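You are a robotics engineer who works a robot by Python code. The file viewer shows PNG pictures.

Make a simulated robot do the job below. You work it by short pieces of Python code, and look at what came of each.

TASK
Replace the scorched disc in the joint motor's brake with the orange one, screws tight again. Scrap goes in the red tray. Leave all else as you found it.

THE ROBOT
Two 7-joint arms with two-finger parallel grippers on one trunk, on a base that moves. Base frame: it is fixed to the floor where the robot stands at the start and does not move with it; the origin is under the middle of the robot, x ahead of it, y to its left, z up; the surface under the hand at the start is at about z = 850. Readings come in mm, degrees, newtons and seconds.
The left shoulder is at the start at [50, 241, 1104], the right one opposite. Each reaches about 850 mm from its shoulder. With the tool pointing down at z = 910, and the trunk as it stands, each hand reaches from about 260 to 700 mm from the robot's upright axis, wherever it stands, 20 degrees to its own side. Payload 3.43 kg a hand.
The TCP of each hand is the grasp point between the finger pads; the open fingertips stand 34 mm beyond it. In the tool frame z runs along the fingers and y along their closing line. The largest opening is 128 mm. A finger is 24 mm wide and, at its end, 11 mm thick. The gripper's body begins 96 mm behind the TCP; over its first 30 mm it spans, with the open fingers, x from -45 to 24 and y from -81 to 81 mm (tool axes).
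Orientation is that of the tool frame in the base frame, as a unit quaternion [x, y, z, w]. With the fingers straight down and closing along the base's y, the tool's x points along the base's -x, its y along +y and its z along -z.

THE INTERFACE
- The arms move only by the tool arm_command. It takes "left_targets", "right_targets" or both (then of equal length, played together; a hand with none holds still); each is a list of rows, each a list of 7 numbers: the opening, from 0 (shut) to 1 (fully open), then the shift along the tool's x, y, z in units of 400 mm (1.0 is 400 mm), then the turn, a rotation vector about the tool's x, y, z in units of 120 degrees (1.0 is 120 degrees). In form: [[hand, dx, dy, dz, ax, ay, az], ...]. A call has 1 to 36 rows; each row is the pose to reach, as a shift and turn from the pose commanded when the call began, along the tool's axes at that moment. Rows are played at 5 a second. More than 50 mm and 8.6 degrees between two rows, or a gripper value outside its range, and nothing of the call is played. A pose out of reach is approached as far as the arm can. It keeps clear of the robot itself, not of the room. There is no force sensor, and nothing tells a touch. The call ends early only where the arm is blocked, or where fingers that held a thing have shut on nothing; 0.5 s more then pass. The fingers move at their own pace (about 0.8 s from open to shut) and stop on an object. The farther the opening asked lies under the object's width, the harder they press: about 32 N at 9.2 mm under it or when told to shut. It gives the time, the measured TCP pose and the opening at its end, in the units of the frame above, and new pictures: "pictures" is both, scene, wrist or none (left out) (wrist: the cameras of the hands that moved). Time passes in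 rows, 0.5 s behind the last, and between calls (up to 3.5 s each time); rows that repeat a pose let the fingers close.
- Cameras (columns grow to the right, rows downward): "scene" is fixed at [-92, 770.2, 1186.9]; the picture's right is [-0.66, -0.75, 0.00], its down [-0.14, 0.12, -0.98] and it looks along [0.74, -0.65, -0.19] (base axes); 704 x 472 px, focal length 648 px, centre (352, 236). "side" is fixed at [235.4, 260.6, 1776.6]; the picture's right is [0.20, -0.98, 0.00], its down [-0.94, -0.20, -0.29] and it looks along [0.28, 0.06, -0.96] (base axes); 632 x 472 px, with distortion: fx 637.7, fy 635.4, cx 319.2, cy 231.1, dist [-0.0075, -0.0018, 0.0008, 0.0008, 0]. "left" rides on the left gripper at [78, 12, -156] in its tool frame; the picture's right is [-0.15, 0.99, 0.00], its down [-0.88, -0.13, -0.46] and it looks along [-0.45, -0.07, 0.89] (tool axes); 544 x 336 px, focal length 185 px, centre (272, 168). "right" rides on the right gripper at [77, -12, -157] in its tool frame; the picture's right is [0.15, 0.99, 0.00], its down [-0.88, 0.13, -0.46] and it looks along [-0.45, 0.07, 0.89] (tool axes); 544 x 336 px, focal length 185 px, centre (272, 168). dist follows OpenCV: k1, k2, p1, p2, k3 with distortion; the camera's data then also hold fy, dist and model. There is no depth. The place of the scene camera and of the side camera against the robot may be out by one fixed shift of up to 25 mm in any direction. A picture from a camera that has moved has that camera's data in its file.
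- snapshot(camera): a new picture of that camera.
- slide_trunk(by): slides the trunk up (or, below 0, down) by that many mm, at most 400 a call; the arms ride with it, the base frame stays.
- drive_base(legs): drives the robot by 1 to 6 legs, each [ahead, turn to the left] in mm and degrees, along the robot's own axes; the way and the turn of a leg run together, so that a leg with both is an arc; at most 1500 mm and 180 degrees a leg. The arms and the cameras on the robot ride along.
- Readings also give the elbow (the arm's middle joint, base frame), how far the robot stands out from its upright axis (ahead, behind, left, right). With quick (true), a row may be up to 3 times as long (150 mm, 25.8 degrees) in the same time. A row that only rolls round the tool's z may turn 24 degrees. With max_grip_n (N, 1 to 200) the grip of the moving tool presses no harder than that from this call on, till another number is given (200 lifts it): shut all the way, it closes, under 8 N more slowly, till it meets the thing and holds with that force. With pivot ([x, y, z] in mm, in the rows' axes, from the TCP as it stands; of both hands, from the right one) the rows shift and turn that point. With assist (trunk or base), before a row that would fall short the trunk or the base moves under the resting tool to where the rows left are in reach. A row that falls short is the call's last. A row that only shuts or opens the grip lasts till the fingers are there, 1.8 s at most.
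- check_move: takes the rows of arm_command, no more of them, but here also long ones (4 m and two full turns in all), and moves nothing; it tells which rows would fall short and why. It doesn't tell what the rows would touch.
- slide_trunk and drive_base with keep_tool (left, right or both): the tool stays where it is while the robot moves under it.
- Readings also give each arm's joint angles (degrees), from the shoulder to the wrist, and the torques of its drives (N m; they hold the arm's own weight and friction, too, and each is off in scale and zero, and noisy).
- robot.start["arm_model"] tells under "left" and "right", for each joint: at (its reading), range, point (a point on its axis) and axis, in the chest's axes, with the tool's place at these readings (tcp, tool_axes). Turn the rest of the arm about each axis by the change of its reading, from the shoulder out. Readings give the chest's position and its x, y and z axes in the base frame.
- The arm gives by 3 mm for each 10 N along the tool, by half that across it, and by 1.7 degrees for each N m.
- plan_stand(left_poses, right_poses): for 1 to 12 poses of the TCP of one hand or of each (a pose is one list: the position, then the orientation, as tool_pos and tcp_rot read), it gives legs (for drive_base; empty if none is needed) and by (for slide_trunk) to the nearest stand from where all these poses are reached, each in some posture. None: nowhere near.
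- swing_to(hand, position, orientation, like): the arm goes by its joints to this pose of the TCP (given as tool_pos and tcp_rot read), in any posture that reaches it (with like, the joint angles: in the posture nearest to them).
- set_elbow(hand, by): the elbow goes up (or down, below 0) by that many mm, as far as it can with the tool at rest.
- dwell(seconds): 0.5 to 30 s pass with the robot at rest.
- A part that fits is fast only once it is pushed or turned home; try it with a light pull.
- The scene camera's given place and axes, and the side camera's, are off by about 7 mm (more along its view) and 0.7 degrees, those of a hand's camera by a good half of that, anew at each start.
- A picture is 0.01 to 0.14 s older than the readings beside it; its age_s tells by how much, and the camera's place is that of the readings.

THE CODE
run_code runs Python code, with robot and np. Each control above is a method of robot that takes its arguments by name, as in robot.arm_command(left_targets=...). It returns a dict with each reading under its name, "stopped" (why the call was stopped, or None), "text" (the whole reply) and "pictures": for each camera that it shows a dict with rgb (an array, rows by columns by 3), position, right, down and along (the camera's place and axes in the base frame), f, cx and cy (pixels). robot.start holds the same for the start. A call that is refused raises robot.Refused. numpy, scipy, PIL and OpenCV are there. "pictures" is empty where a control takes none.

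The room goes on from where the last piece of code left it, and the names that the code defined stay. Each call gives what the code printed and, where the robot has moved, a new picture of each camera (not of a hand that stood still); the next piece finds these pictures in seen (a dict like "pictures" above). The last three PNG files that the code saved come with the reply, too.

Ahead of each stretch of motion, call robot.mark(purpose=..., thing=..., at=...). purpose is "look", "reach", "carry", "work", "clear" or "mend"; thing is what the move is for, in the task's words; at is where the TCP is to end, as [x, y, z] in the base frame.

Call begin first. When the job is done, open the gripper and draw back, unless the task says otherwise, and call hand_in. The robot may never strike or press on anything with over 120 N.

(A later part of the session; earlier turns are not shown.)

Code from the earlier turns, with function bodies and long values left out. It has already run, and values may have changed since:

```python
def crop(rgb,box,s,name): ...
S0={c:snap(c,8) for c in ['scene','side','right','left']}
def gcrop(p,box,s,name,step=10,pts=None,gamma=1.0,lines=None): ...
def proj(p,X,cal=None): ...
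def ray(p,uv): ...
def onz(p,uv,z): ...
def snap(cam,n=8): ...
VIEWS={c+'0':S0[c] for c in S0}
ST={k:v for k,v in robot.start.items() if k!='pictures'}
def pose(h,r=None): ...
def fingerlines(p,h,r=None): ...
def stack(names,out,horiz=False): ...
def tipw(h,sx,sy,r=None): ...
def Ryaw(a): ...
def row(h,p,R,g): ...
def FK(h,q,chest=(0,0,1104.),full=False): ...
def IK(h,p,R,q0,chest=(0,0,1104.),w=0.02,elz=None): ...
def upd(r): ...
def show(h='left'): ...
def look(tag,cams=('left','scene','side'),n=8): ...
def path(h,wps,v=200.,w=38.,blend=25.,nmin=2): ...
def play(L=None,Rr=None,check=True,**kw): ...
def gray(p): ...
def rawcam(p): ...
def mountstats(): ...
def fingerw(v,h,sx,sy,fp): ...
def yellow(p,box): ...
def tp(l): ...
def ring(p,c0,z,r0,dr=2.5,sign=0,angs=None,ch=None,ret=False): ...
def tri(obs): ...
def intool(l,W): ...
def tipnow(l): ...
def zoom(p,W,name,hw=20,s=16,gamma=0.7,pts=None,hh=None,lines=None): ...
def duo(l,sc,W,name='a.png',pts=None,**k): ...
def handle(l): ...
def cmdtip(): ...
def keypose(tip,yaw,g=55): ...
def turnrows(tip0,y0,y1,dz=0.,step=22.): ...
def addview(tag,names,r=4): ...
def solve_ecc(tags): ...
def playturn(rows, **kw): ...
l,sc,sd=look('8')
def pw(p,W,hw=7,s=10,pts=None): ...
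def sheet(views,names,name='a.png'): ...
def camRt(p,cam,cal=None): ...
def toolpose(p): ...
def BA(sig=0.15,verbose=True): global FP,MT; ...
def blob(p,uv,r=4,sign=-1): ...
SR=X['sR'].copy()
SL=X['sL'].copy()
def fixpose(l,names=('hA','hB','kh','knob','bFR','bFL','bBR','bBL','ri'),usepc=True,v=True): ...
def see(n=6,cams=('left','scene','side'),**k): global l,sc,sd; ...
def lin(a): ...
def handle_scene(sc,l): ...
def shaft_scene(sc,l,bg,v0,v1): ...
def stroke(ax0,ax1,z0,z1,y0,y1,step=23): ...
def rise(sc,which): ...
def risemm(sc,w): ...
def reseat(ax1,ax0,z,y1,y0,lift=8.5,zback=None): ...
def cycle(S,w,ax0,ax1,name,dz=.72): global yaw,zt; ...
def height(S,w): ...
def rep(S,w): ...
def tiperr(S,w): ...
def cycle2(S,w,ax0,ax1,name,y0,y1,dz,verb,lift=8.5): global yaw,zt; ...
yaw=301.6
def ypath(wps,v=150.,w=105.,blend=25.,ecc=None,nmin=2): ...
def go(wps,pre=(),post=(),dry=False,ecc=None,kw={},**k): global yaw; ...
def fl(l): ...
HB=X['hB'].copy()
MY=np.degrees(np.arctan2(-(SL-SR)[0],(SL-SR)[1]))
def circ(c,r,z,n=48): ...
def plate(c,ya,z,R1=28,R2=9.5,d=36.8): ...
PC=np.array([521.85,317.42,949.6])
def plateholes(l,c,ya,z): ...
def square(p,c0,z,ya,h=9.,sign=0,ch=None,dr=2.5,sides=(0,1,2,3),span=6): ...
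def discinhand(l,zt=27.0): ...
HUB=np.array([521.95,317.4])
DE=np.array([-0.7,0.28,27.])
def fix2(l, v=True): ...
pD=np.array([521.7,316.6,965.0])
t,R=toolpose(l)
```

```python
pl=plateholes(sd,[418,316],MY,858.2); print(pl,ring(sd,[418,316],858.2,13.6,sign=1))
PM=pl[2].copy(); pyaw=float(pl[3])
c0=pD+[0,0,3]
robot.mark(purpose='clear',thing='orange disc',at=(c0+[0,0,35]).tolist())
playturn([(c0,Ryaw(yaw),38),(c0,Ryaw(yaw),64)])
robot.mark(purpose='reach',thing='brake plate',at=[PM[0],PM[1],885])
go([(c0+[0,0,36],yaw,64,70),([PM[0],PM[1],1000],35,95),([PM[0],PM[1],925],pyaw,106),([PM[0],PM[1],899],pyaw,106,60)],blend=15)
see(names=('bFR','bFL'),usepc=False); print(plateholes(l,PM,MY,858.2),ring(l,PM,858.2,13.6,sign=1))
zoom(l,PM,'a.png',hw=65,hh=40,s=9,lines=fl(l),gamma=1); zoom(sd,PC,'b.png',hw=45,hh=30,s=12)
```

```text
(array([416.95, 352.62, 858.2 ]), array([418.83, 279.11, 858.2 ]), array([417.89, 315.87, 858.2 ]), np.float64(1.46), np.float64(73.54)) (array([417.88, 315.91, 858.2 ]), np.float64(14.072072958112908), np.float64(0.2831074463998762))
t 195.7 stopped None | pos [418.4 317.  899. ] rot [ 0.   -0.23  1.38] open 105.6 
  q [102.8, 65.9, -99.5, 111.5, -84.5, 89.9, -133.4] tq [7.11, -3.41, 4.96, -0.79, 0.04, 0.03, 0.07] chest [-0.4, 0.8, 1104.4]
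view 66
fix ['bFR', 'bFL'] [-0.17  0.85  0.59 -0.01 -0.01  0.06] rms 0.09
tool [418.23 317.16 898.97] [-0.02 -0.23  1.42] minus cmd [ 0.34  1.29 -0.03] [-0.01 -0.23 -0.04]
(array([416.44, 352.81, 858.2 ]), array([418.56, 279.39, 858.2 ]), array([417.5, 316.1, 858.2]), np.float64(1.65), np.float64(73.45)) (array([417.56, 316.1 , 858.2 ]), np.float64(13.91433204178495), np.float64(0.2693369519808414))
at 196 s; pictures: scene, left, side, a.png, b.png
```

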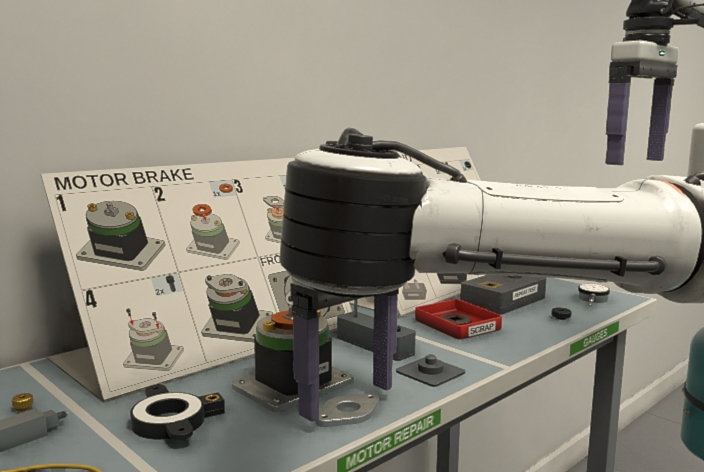

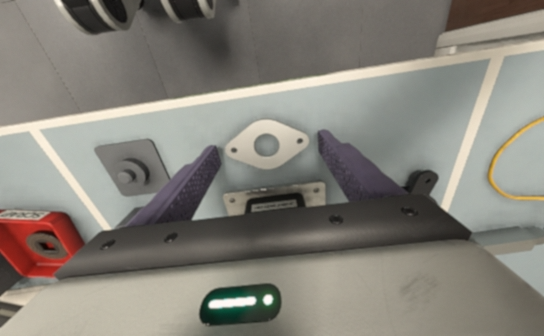

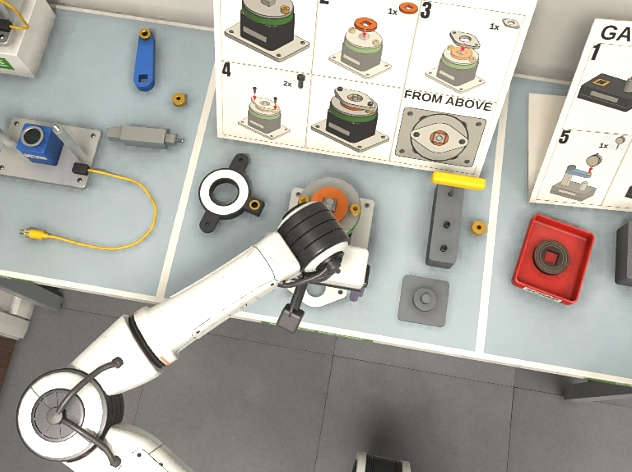

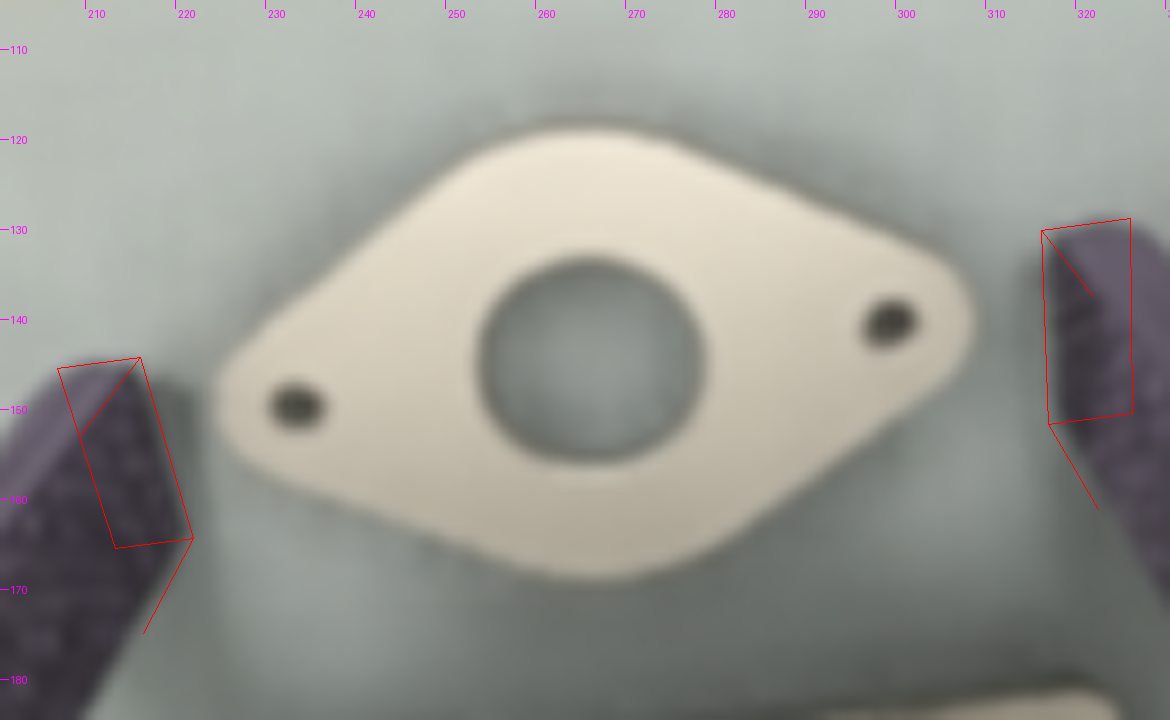

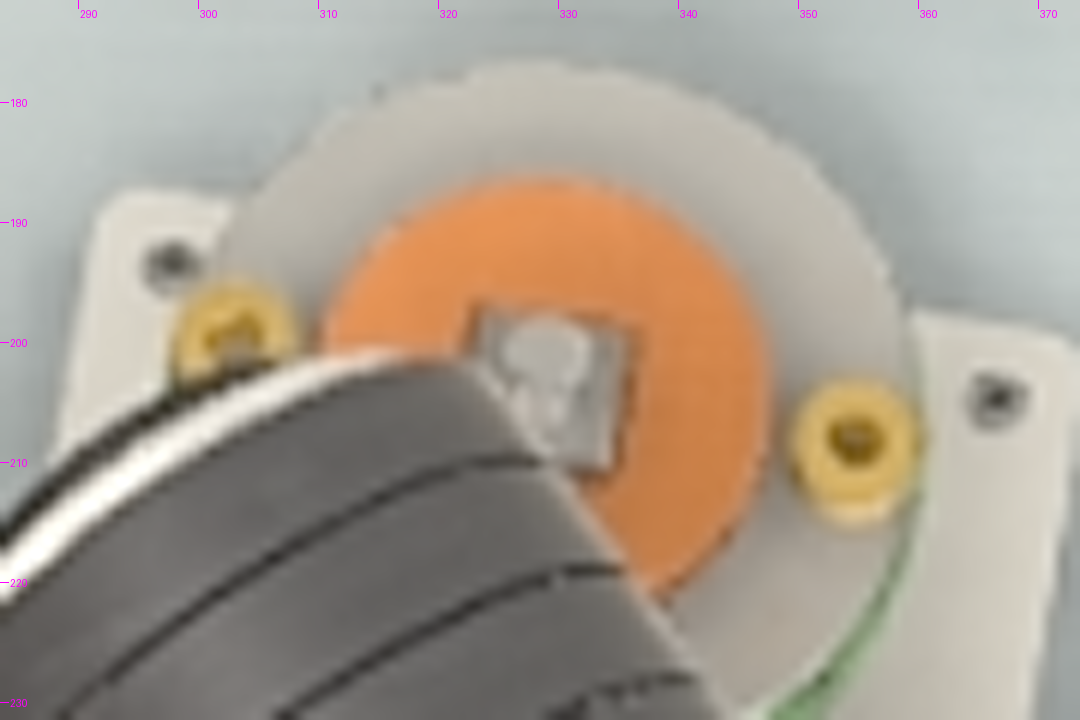

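```python
gP2=np.array([417.5,315.0,884.5])
go([(gP2,pyaw,101)],v=35,post=[96,90,75]); see(names=('bFR','bFL'),usepc=False)
t,R=toolpose(l); h=plateholes(l,t,MY,t[2]-26.6); print(h,intool(l,h[2]))
assert 91<ST['left_opening']<94.5
pP2=np.array([521.5,316.7,978.0])
robot.mark(purpose='carry',thing='brake plate onto the posts',at=[521.9,317.4,976])
go([(gP2+[0,0,20],pyaw,75,60),(gP2+[0,0,122],pyaw,75),([pP2[0],pP2[1],1005],pyaw,75),(pP2,pyaw,75,40)],blend=14,v=130)
see(names=('knob','bFR','bFL','ri'),usepc=False)
def platenow(dz=26.6):
    t,R=toolpose(l); z=t[2]-dz; h=plateholes(l,t,MY,z); r_=ring(l,t,z,13.5,sign=0); print(h,r_); return h
h=platenow()
zoom(l,PC,'a.png',hw=65,hh=40,s=10,gamma=1); zoom(sc,PC,'b.png',hw=60,hh=30,s=11,lines=[plate(PC,MY,h[2][2],28.5,10)]); zoom(sd,PC,'c.png',hw=45,hh=30,s=12,lines=[plate(PC,MY,h[2][2],28.5,10),circ(SR,3.3,h[2][2])])
```

```text
t 198.4 stopped None | pos [417.1 314.6 884.2] rot [ 0.   -0.23  1.38] open 92.9 
  q [101.0, 65.7, -100.1, 111.9, -86.0, 88.1, -132.8] tq [7.31, -2.92, 4.8, -0.54, -0.06, 0.03, 0.07] chest [-0.4, 0.7, 1104.4]
view 67
fix ['bFR', 'bFL'] [-0.14 -1.21  0.59  0.02 -0.01 -0.09] rms 0.09
tool [417.4  314.69 884.91] [ 0.12 -0.21  1.36] minus cmd [-0.1  -0.31  0.41] [ 0.12 -0.21 -0.1 ]
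(array([416.27, 351.6 , 858.31]), array([418.07, 278.14, 858.31]), array([417.17, 314.87, 858.31]), np.float64(1.41), np.float64(73.47)) [ 0.33  0.14 26.6 ]
t 201.7 stopped None | pos [522. 316. 977.] rot [ 0.   -0.23  1.38] open 92.9 
  q [107.1, 48.6, -96.1, 81.1, -80.0, 98.2, -145.9] tq [9.67, -2.28, 5.09, -0.97, -0.03, -0.03, 0.03] chest [0.1, -0.1, 1104.2]
view 68
fix ['knob', 'bFR', 'bFL', 'ri'] [ 0.4   0.94  0.62 -0.02 -0.03  0.08] rms 0.05
tool [521.6  317.11 978.13] [ 0.04 -0.21  1.51] minus cmd [0.1  0.41 0.13] [ 0.04 -0.21  0.05]
(array([520.39, 353.86, 951.53]), array([522.27, 280.56, 951.53]), array([521.33, 317.21, 951.53]), np.float64(1.47), np.float64(73.32)) (array([521.46, 317.25, 951.53]), np.float64(13.80068573641386), np.float64(0.16348357299916982))
at 202 s; pictures: scene, left, side, a.png, b.png, c.png
```

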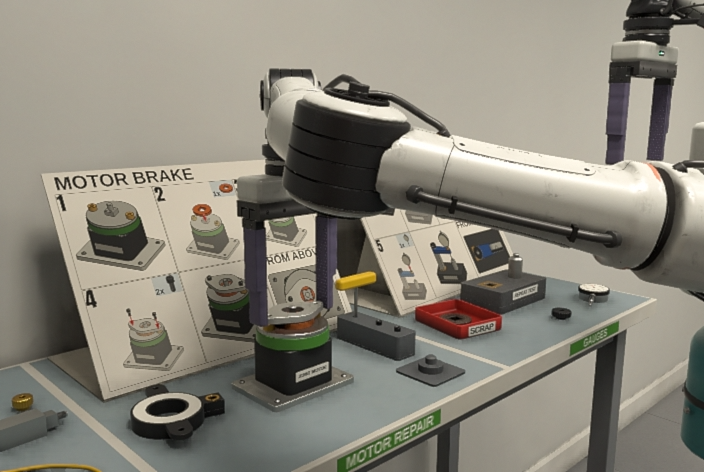

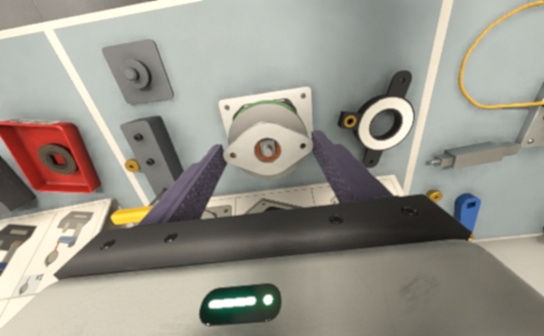

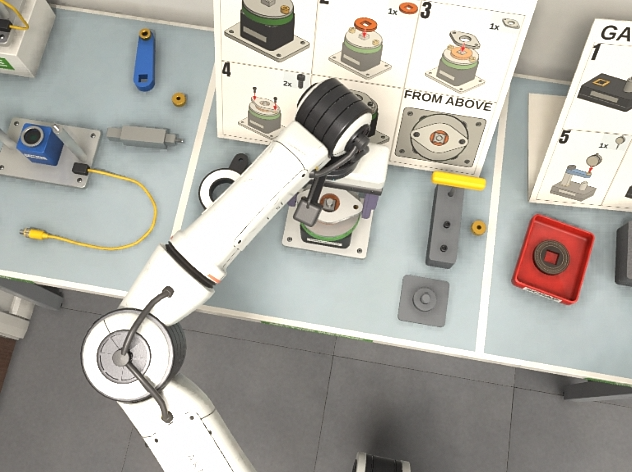

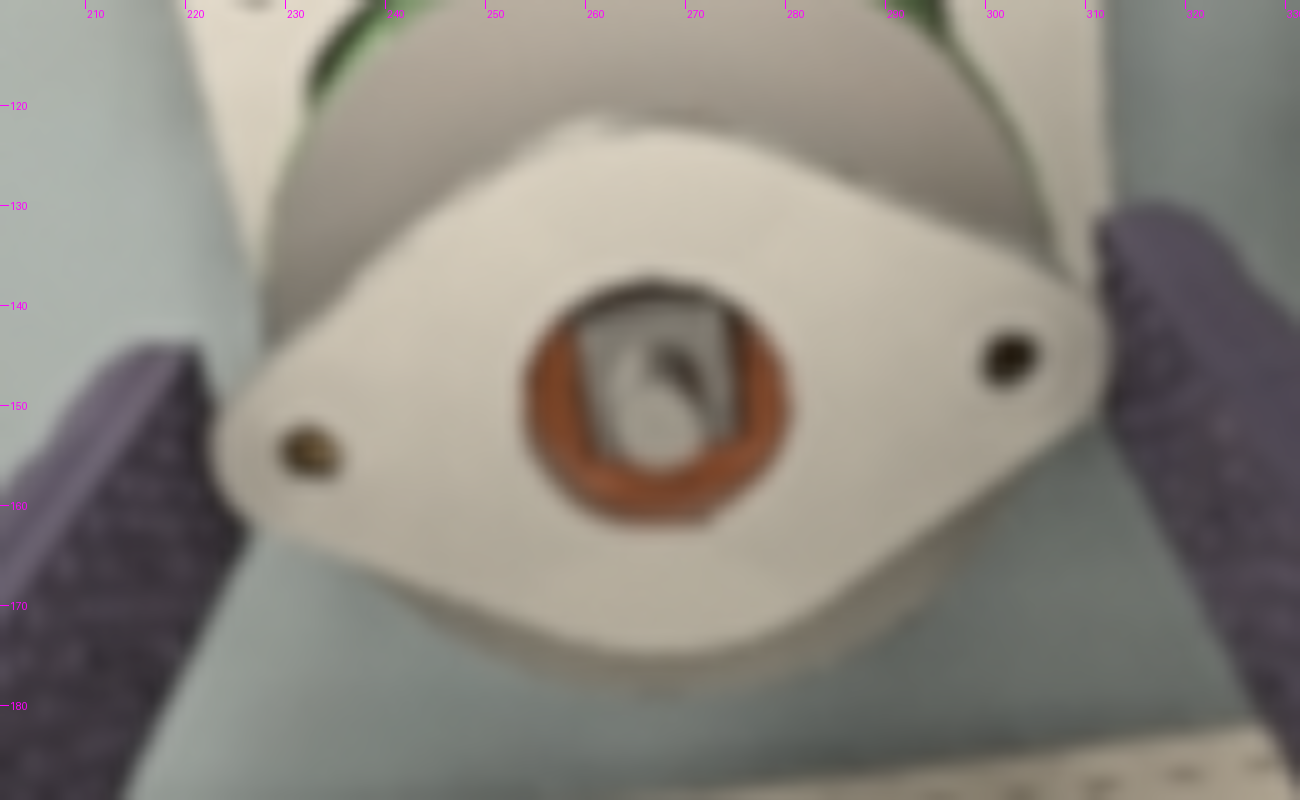

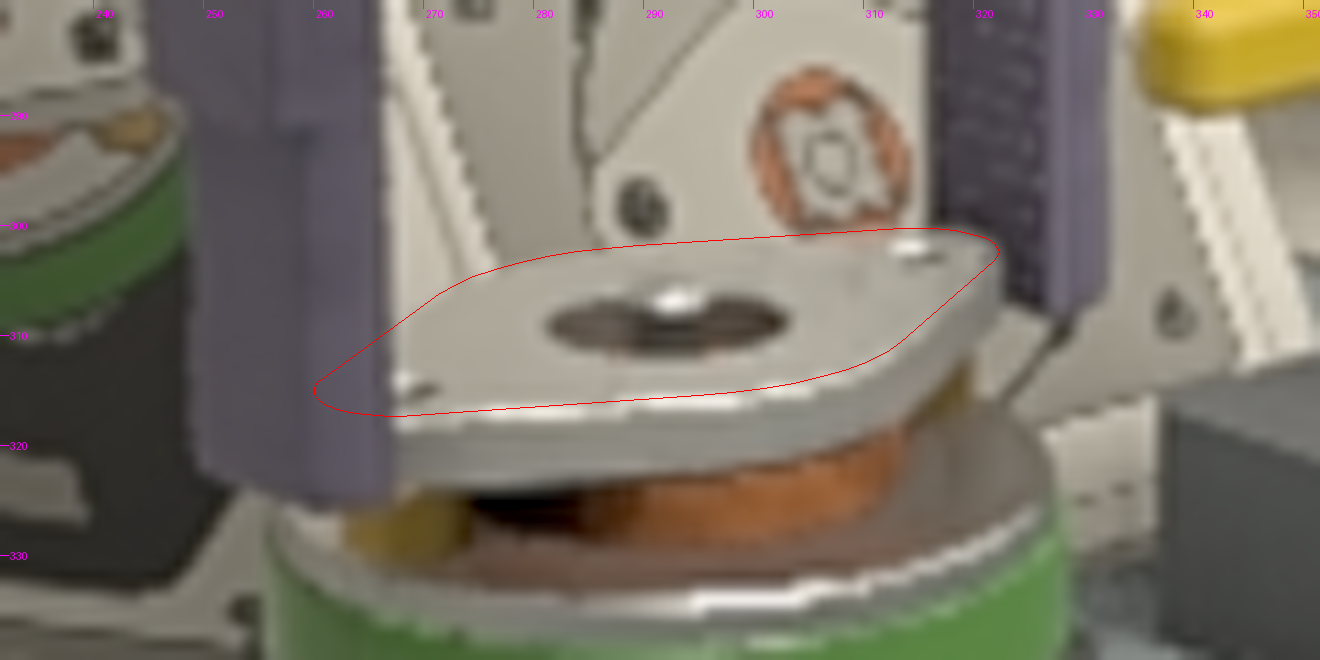

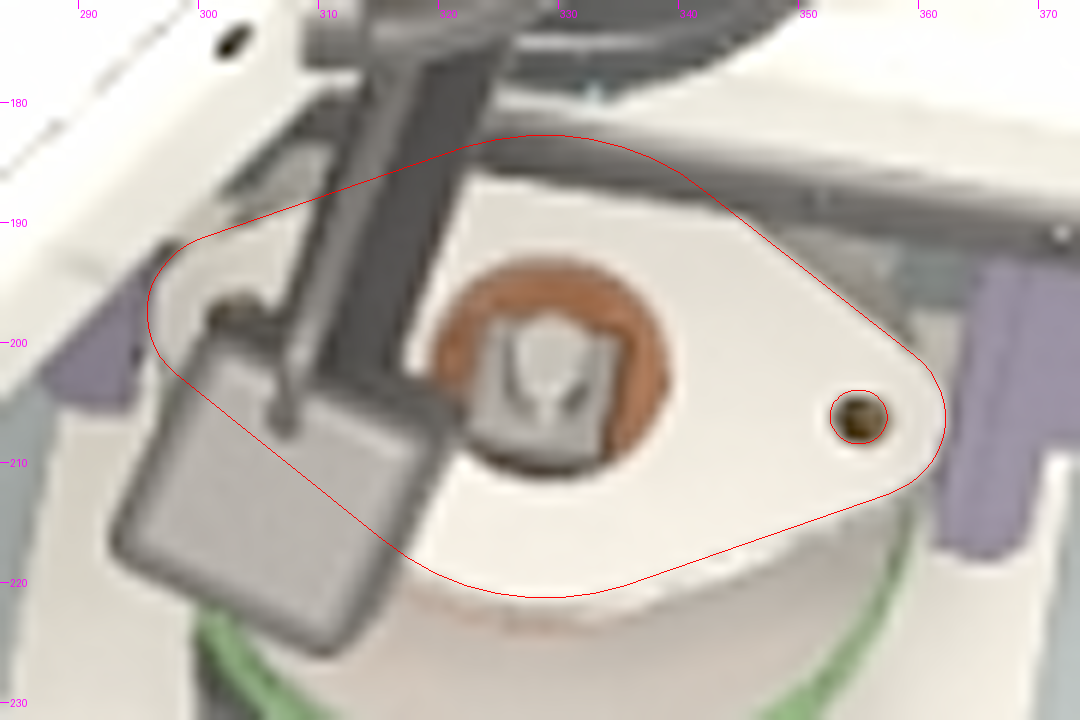

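```python
pP2=np.array([521.95,316.85,975.0])
go([(pP2+[0,0,2.2],pyaw,75),(pP2,pyaw,75)],v=8,blend=.3)
see(names=('knob','bFR','bFL','ri'),usepc=False,n=10); h=platenow()
for p in(S0['side'],VIEWS['side53'],sd): print(ring(p,PC,949.6,14,sign=1,angs=np.arange(-170,60,5)),onz(p,blob(p,proj(p,[*SR[:2],949.6]),4),949.6))
zoom(l,PC,'a.png',hw=65,hh=40,s=10,gamma=1); zoom(sc,PC,'t1.png',hw=45,hh=25,s=14); zoom(VIEWS['scene53'],PC,'t2.png',hw=45,hh=25,s=14); stack(['t1.png','t2.png'],'b.png')
```

```text
t 202.6 stopped None | pos [521.8 316.6 975.9] rot [ 0.   -0.23  1.38] open 92.9 
  q [106.9, 48.6, -96.1, 81.2, -80.1, 98.0, -145.9] tq [8.78, -2.66, 4.46, -0.96, -0.02, -0.06, 0.02] chest [0.0, -0.3, 1104.3]
view 69
fix ['knob', 'bFR', 'bFL', 'ri'] [ 0.54 -0.58 -0.06 -0.09 -0.04  0.05] rms 0.04
tool [521.68 317.25 976.9 ] [ 0.04 -0.26  1.51] minus cmd [-0.27  0.4   1.9 ] [ 0.05 -0.26  0.05]
(array([520.5 , 353.98, 950.3 ]), array([522.33, 280.75, 950.3 ]), array([521.41, 317.37, 950.3 ]), np.float64(1.43), np.float64(73.25)) (array([521.54, 317.43, 950.3 ]), np.float64(13.776539317464511), np.float64(0.16101770707344462))
(array([521.85, 317.26, 949.6 ]), np.float64(13.927652590766124), np.float64(0.19556378010903208)) [524.47 280.92 949.6 ]
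(array([521.9 , 317.26, 949.6 ]), np.float64(13.954376530396331), np.float64(0.1751848258647496)) [522.86 280.61 949.6 ]
(array([521.81, 316.89, 949.6 ]), np.float64(13.878088105894944), np.float64(0.18225400046654386)) [522.51 280.42 949.6 ]
at 203 s; pictures: scene, side, a.png, b.png
```

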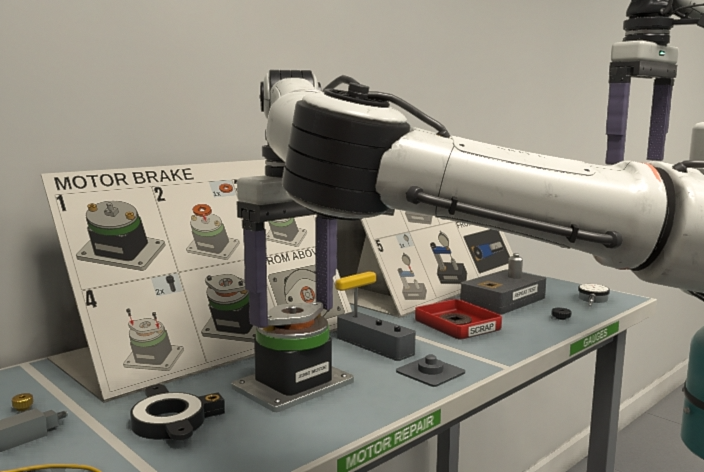

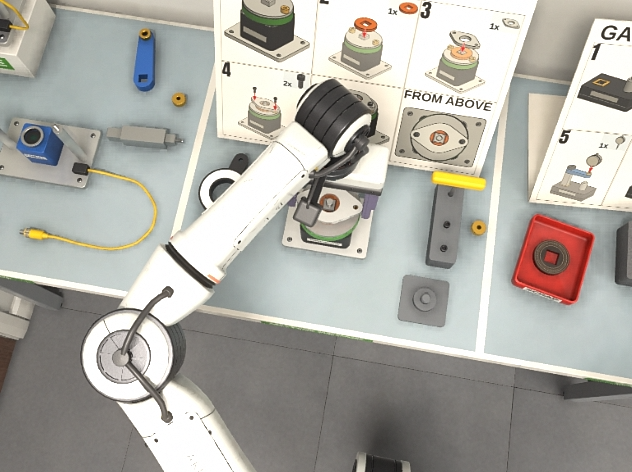

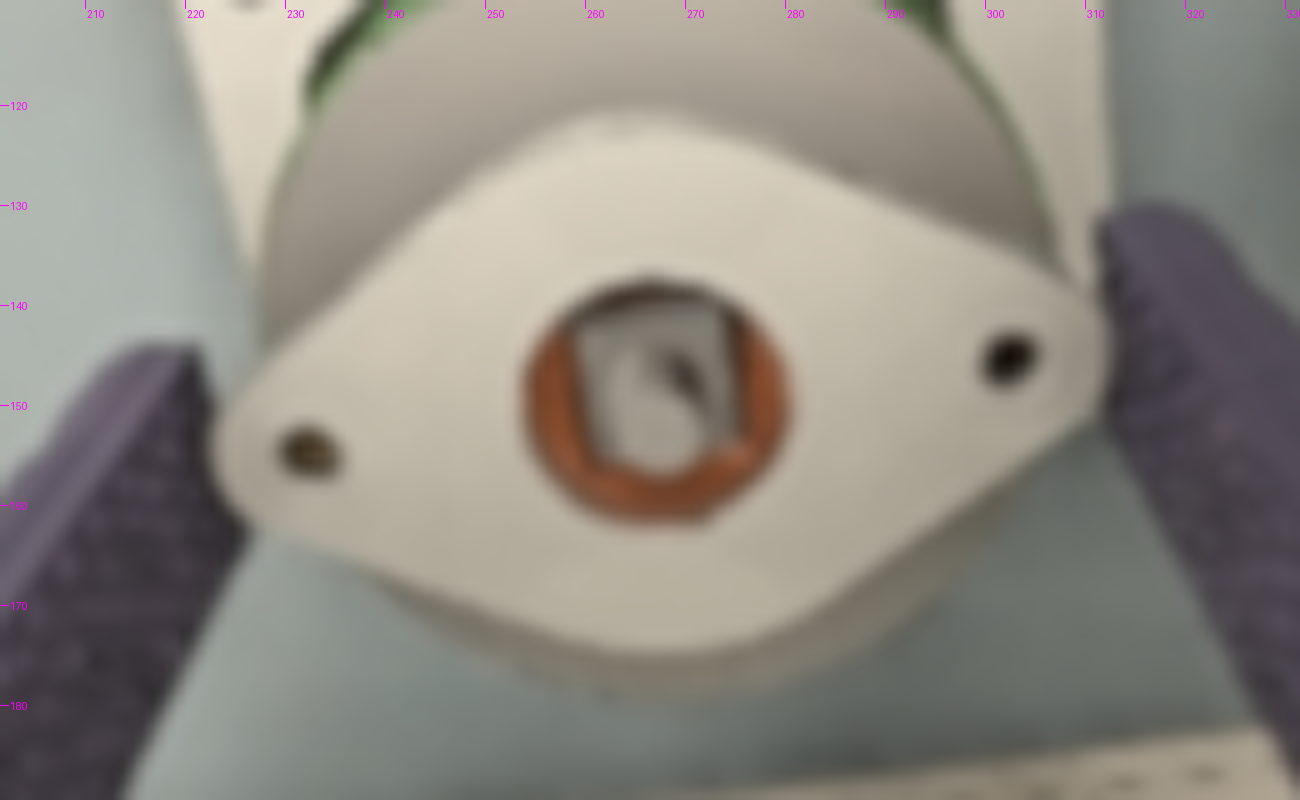

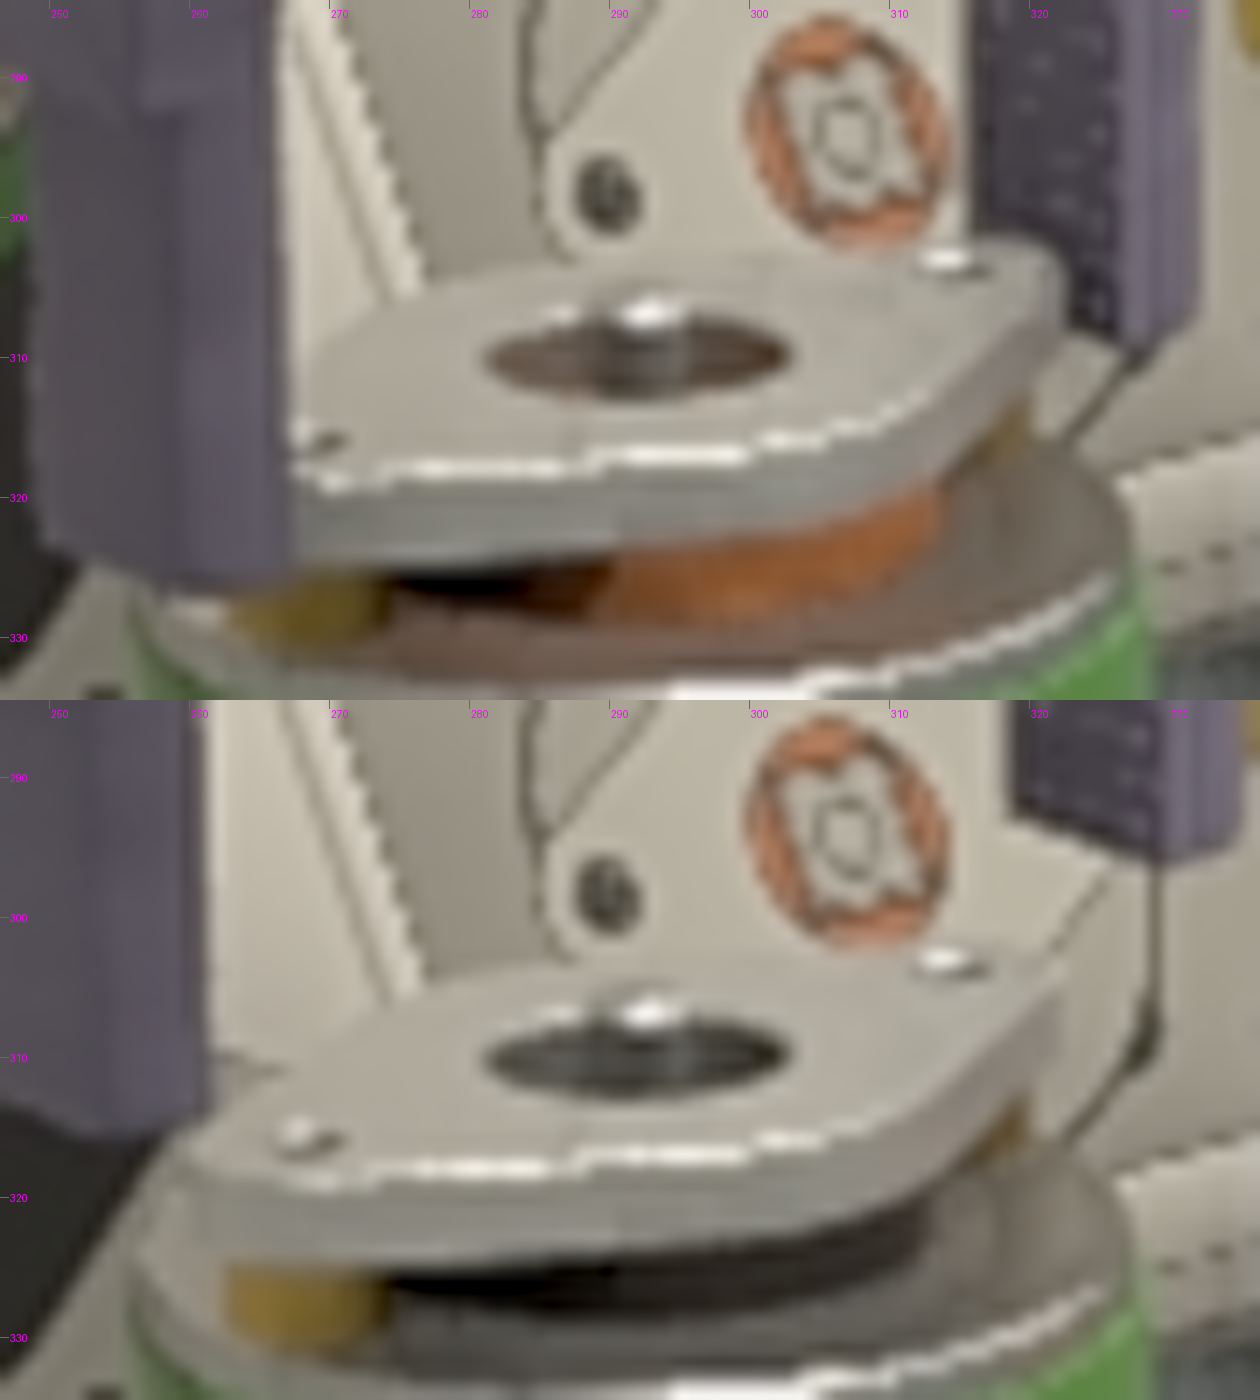

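```python
c0=pP2+[0,0,0.6]
robot.mark(purpose='clear',thing='brake plate',at=(c0+[0,0,30]).tolist())
playturn([(c0,Ryaw(yaw),104)])
robot.mark(purpose='reach',thing='left screw in the block',at=[HB[0],HB[1],919.5])
go([(c0+[0,0,32],yaw,104,70),([512,215,1003],1.6,60),([HB[0],HB[1],965],1.6,22),([HB[0],HB[1],931],1.6,20,60)],blend=18)
def fixblock(l):
    # landmarks near the block: knob, empty stand's pin, screw heads or holes
    fixpose(l,names=('knob','bFR','bBR'),usepc=False)
see(names=('knob','bFR','bBR'),usepc=False)
t,R=toolpose(l); hb=onz(l,blob(l,proj(l,HB+[0,0,3]),7),888.2); print('head',hb,intool(l,hb)); print(ring(l,HB,888,4.6,sign=1))
duo(l,sc,HB+[0,0,5],pts=[HB+[0,0,5.5]],lines=fl(l),hw=28,s=12); zoom(sc,PC,'b.png',hw=45,hh=25,s=14)
```

```text
t 206.7 stopped None | pos [507.4 144.5 931.3] rot [-0.11  0.    1.49] open 18.8 
  q [101.6, 30.5, -95.6, 86.7, -80.0, 90.8, -122.8] tq [10.45, -0.13, 4.9, -1.28, -0.01, 0.03, 0.05] chest [-0.2, 0.6, 1105.6]
view 70
no landmarks
tool [507.74 144.29 931.15] [-0.1   0.03  1.49] minus cmd [1.01 1.95 0.15] [-0.1   0.03 -0.11]
head [508.33 142.8  888.2 ] [-0.57 -1.44 42.95]
(array([507.05, 142.74, 888.  ]), np.float64(5.122029610327357), np.float64(0.38257920161448483))
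at 207 s; pictures: scene, left, side, a.png, b.png
```

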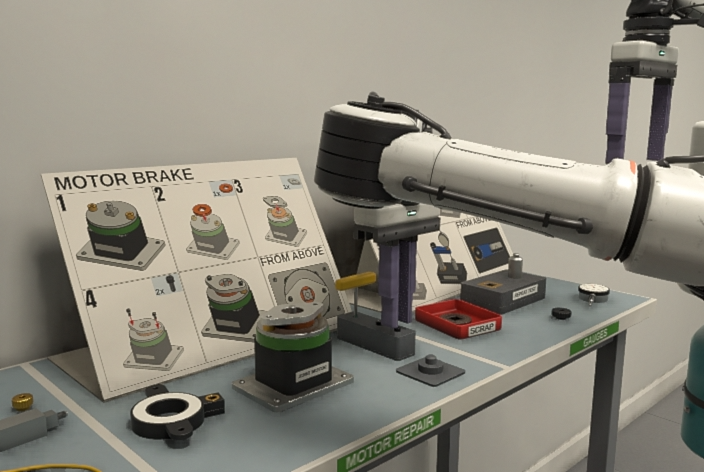

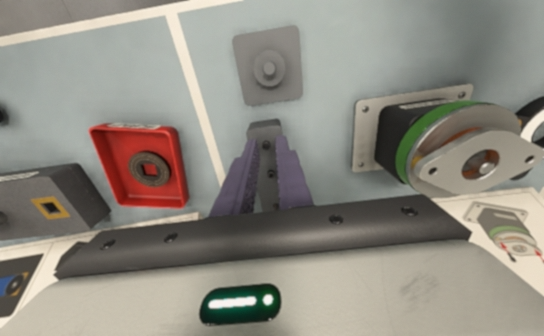

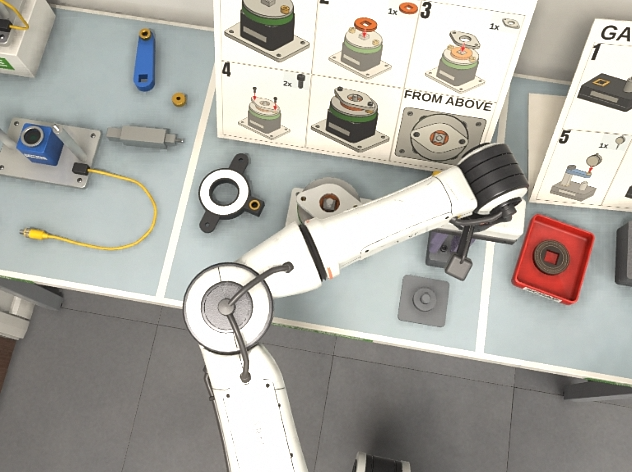

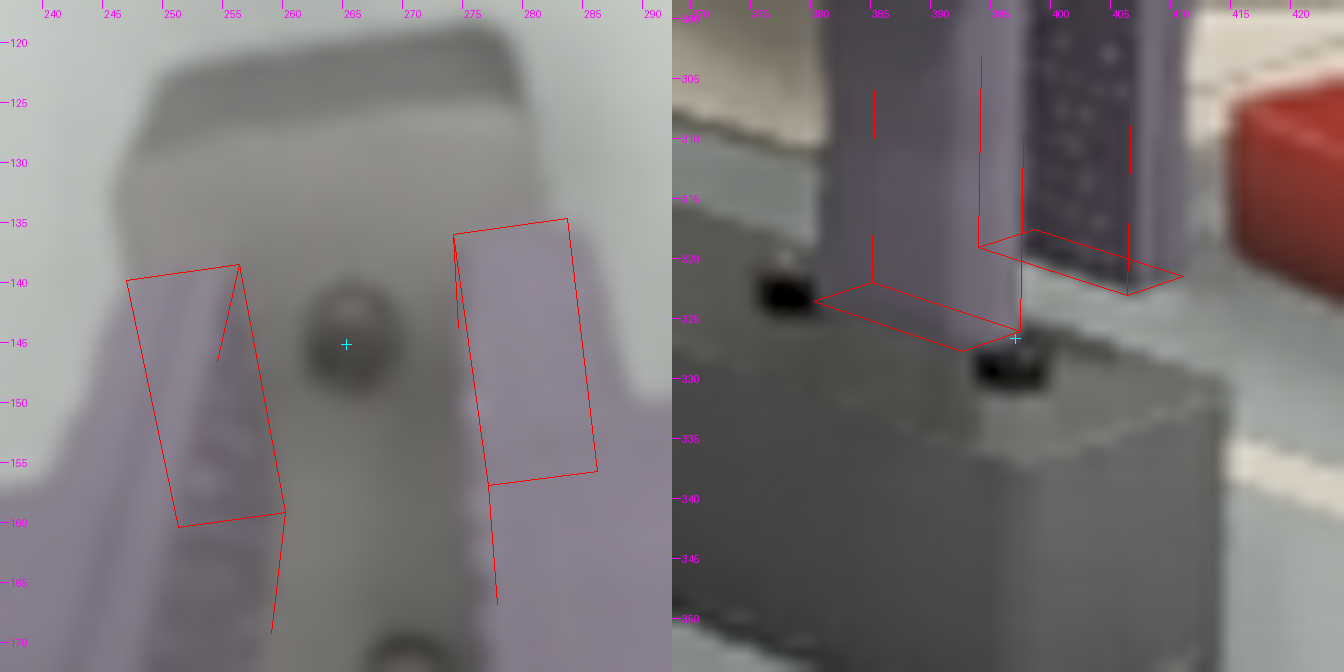

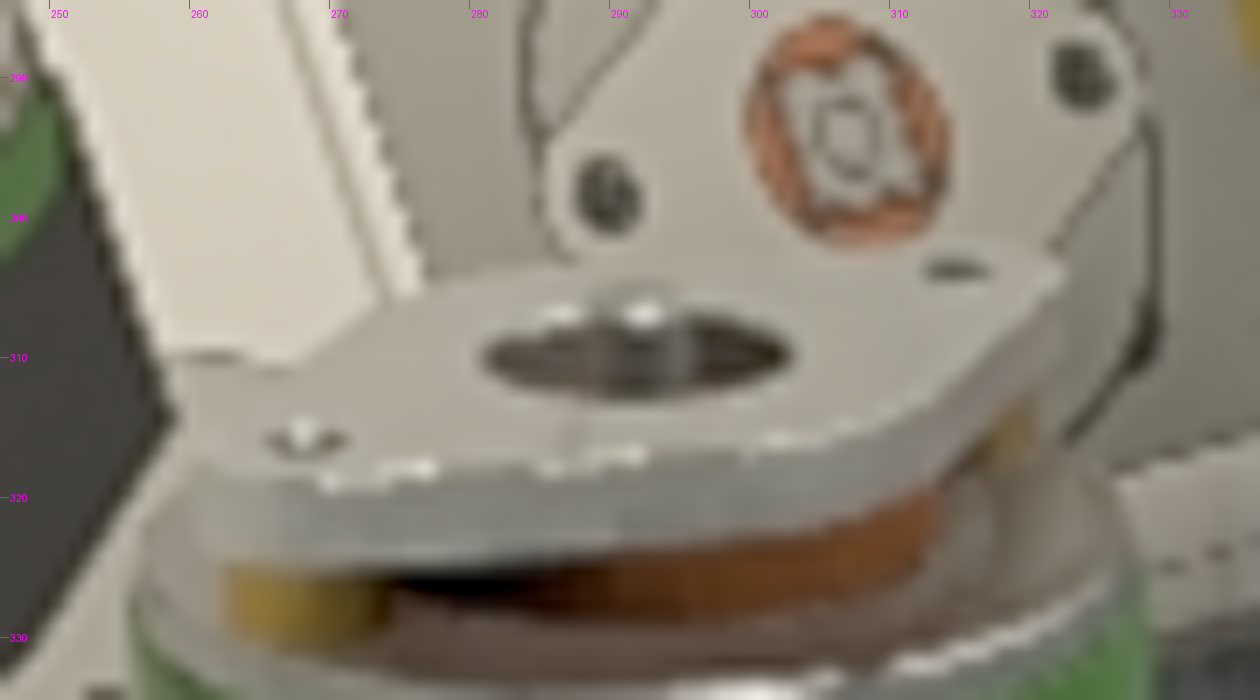

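```python
gB=np.array([HB[0]-0.5,HB[1]-1.3,919.4])
go([(gB,1.6,16)],v=25,post=[12.5,0]); see(names=('knob',),usepc=False); GB=(toolpose(l),dict(ST))
duo(l,sc,HB+[0,0,5],'a.png',hw=16,s=21,gamma=.6)
assert 7.5<ST['left_opening']<10.5
robot.mark(purpose='carry',thing='left screw into the plate',at=[SL[0],SL[1],988.5])
pL=np.array([SL[0]-0.2,SL[1]-0.5,1003.])
go([(gB+[0,0,30],1.6,0,50),([510,215,1018],1.6,0),([pL[0],pL[1],1018],1.6,0),(pL,1.6,0,40)],blend=14)
see(names=('hB','kh','knob','bFR','bFL','ri'),usepc=False)
PL=np.array([*SL[:2],949.6]); PR=np.array([*SR[:2],949.6])
t,R=toolpose(l); ax=[t+R.apply([[0,0,34],[0,0,49]])]; print(ax[0][1]-PL)
duo(l,sc,PL,'b.png',hw=16,s=21,pts=[PL],lines=ax,gamma=.6); zoom(sd,PL,'t1.png',pts=[PL],lines=ax); zoom(sd,PR,'t2.png',pts=[PR]); stack(['t1.png','t2.png'],'c.png',True)
print(gray(sc)[303:319,262:275].round(0)); print(proj(sc,ax[0]),proj(sc,PL))
```

```text
t 208.5 stopped None | pos [506.4 140.9 919.8] rot [0.   0.   1.49] open 8.4 
  q [100.5, 30.2, -96.0, 87.1, -80.9, 89.7, -122.2] tq [10.56, -1.23, 4.98, -0.88, 0.05, -0.05, 0.05] chest [-0.2, 0.6, 1105.6]
view 71
no landmarks
tool [506.98 142.18 918.79] [ 0.08 -0.02  1.47] minus cmd [ 0.74  1.14 -0.61] [ 0.08 -0.02 -0.13]
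t 211.8 stopped None | pos [ 520.9  354.7 1003.9] rot [0.   0.   1.49] open 8.4 
  q [109.5, 50.6, -95.5, 76.7, -80.0, 102.1, -151.9] tq [9.38, -4.27, 4.6, -0.64, -0.03, -0.03, 0.04] chest [0.3, 0.5, 1104.2]
view 72
fix ['hB', 'kh', 'knob', 'bFR', 'bFL', 'ri'] [-0.32 -0.57 -0.31 -0.08 -0.    0.06] rms 0.22
tool [ 520.81  354.21 1003.4 ] [-0.24 -0.08  1.5 ] minus cmd [0.11 0.48 0.4 ] [-0.24 -0.08 -0.1 ]
[-0.02 -0.22  4.8 ]
[[ 50.  39.  46.  52.  58.  63.  65.  60. 100. 187. 188. 148. 184.]
 [112.  85.  86.  90.  49.  38.  50.  61. 136. 201. 195. 153. 167.]
 [171. 176. 185. 188.  86.  27.  57.  50. 122. 198. 198. 174. 156.]
 [169. 172. 180. 187.  88.  22.  49.  46. 119. 198. 198. 181. 139.]
 [166. 166. 174. 180.  94.  28.  46.  53. 127. 194. 171. 140. 131.]
 [171. 172. 174. 170.  78.  23.  56.  53. 110. 162. 138. 128. 131.]
 [170. 170. 178. 184.  81.  29.  74.  48.  81. 134. 130. 130. 132.]
 [ 97. 108. 143. 165.  77.  33.  81.  52.  79. 130. 131. 130. 131.]
 [128. 129. 133. 132.  90.  48.  56.  60. 102. 129. 129. 130. 131.]
 [133. 134. 134. 133. 125.  96.  88. 100. 123. 129. 128. 128. 129.]
 [132. 132. 130. 124. 123. 121. 121. 122. 124. 126. 127. 128. 129.]
 [131. 126. 122. 120. 119. 122. 125. 122. 123. 127. 127. 128. 130.]
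 [127. 121. 121. 121. 124. 143. 146. 130. 119. 125. 131. 129. 130.]
 [126. 121. 121. 119. 124. 139. 123.  89.  66.  88. 128. 131. 129.]
 [126. 123. 122. 121. 111.  94.  83.  83.  96. 121. 130. 128. 137.]
 [124. 127. 124. 123. 122. 126. 132. 132. 139. 135. 133. 141. 175.]]
[[268.17 300.6 ]
 [268.47 312.44]] [268.39 316.25]
at 212 s; pictures: scene, left, side, a.png, b.png, c.png
```

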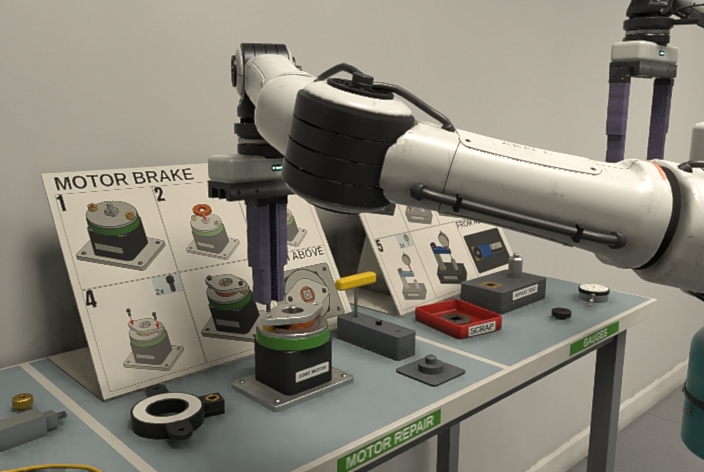

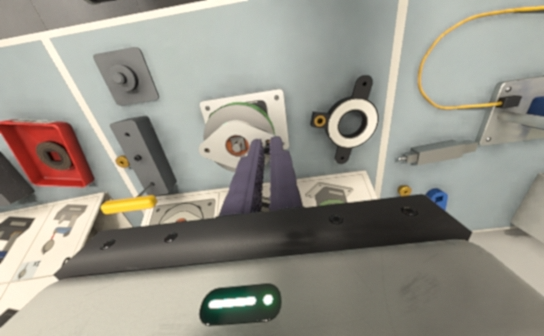

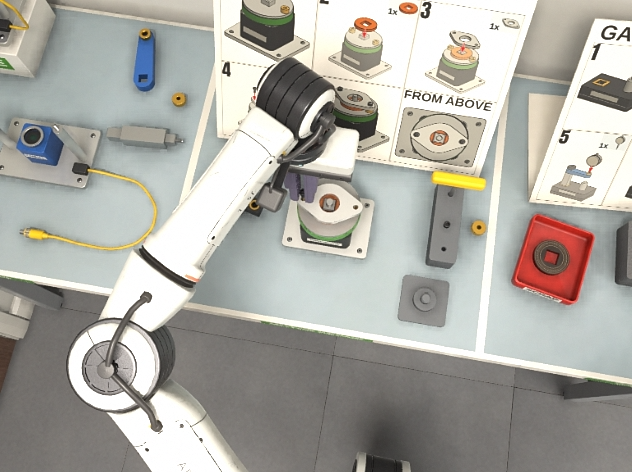

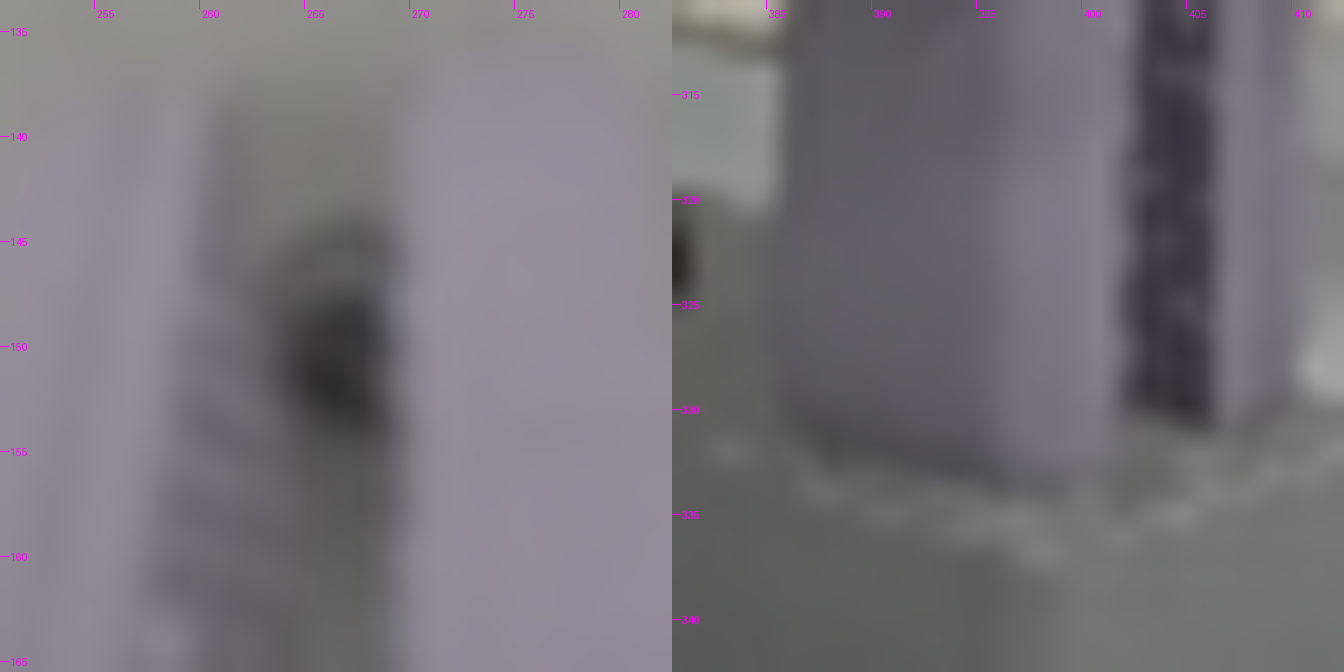

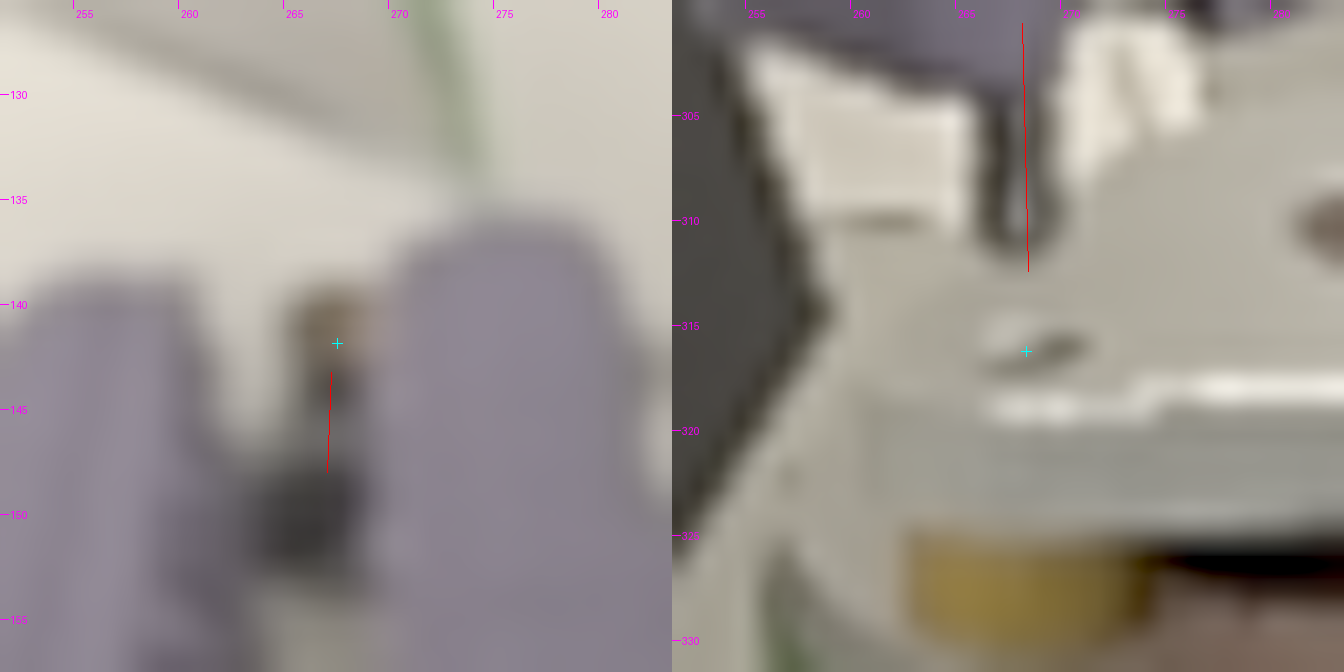

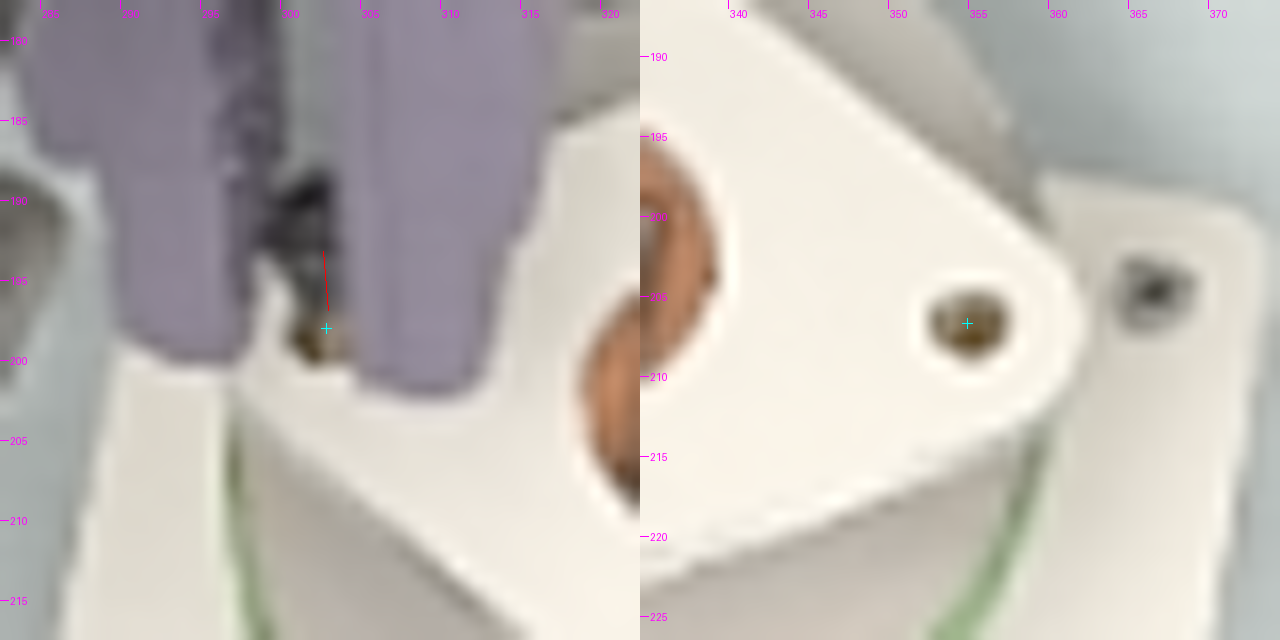

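```python
pL=np.array([pL[0]-0.8,pL[1]-0.1,993.5])
go([(pL+[0,0,6.5],1.6,0),(pL,1.6,0)],v=16,blend=1); see(names=('hB','kh','knob','bFR','bFL','ri'),usepc=False)
duo(l,sc,PL,'a.png',hw=16,s=21,gamma=.6)
if toolpose(l)[0][2]-pL[2]<1.4:
    pL[2]=987.6; go([(pL,1.6,0)],v=15); see(names=('hB','kh','knob','bFR','bFL','ri'),usepc=False)
    duo(l,sc,PL,'b.png',hw=16,s=21,gamma=.6)
print(ring(sd,PC,949.6,14,sign=1,angs=np.arange(-170,60,5)),onz(sd,blob(sd,proj(sd,PR),4),949.6))
```

```text
t 213.3 stopped None | pos [520.1 353.1 993.2] rot [0.   0.   1.49] open 8.4 
  q [108.5, 51.1, -95.6, 77.8, -80.4, 101.0, -151.5] tq [9.2, -4.08, 4.54, -1.48, -0.04, 0.03, 0.03] chest [0.3, 0.5, 1104.2]
view 73
fix ['hB', 'kh', 'knob', 'bFR', 'bFL', 'ri'] [-0.79 -0.53 -0.16  0.04  0.06 -0.05] rms 0.18
tool [520.78 353.97 994.41] [-0.11  0.01  1.47] minus cmd [0.88 0.34 0.91] [-0.11  0.01 -0.13]
t 214.3 stopped None | pos [519.9 354.4 989. ] rot [-0.11 -0.23  1.49] open 8.3 
  q [108.1, 51.5, -95.6, 78.5, -80.7, 100.4, -151.3] tq [8.2, -4.48, 4.32, -0.69, 0.36, 0.17, 0.02] chest [0.4, 0.6, 1104.2]
view 74
fix ['hB', 'kh', 'knob', 'bFR', 'bFL', 'ri'] [ 0.08  0.39  0.26 -0.02 -0.03  0.04] rms 0.21
tool [520.17 354.1  989.37] [-0.07 -0.27  1.5 ] minus cmd [0.27 0.46 1.77] [-0.07 -0.27 -0.1 ]
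(array([521.81, 316.73, 949.6 ]), np.float64(13.806496539037724), np.float64(0.18745327305890858)) [522.46 280.28 949.6 ]
at 214 s; pictures: scene, left, side, a.png, b.png
```

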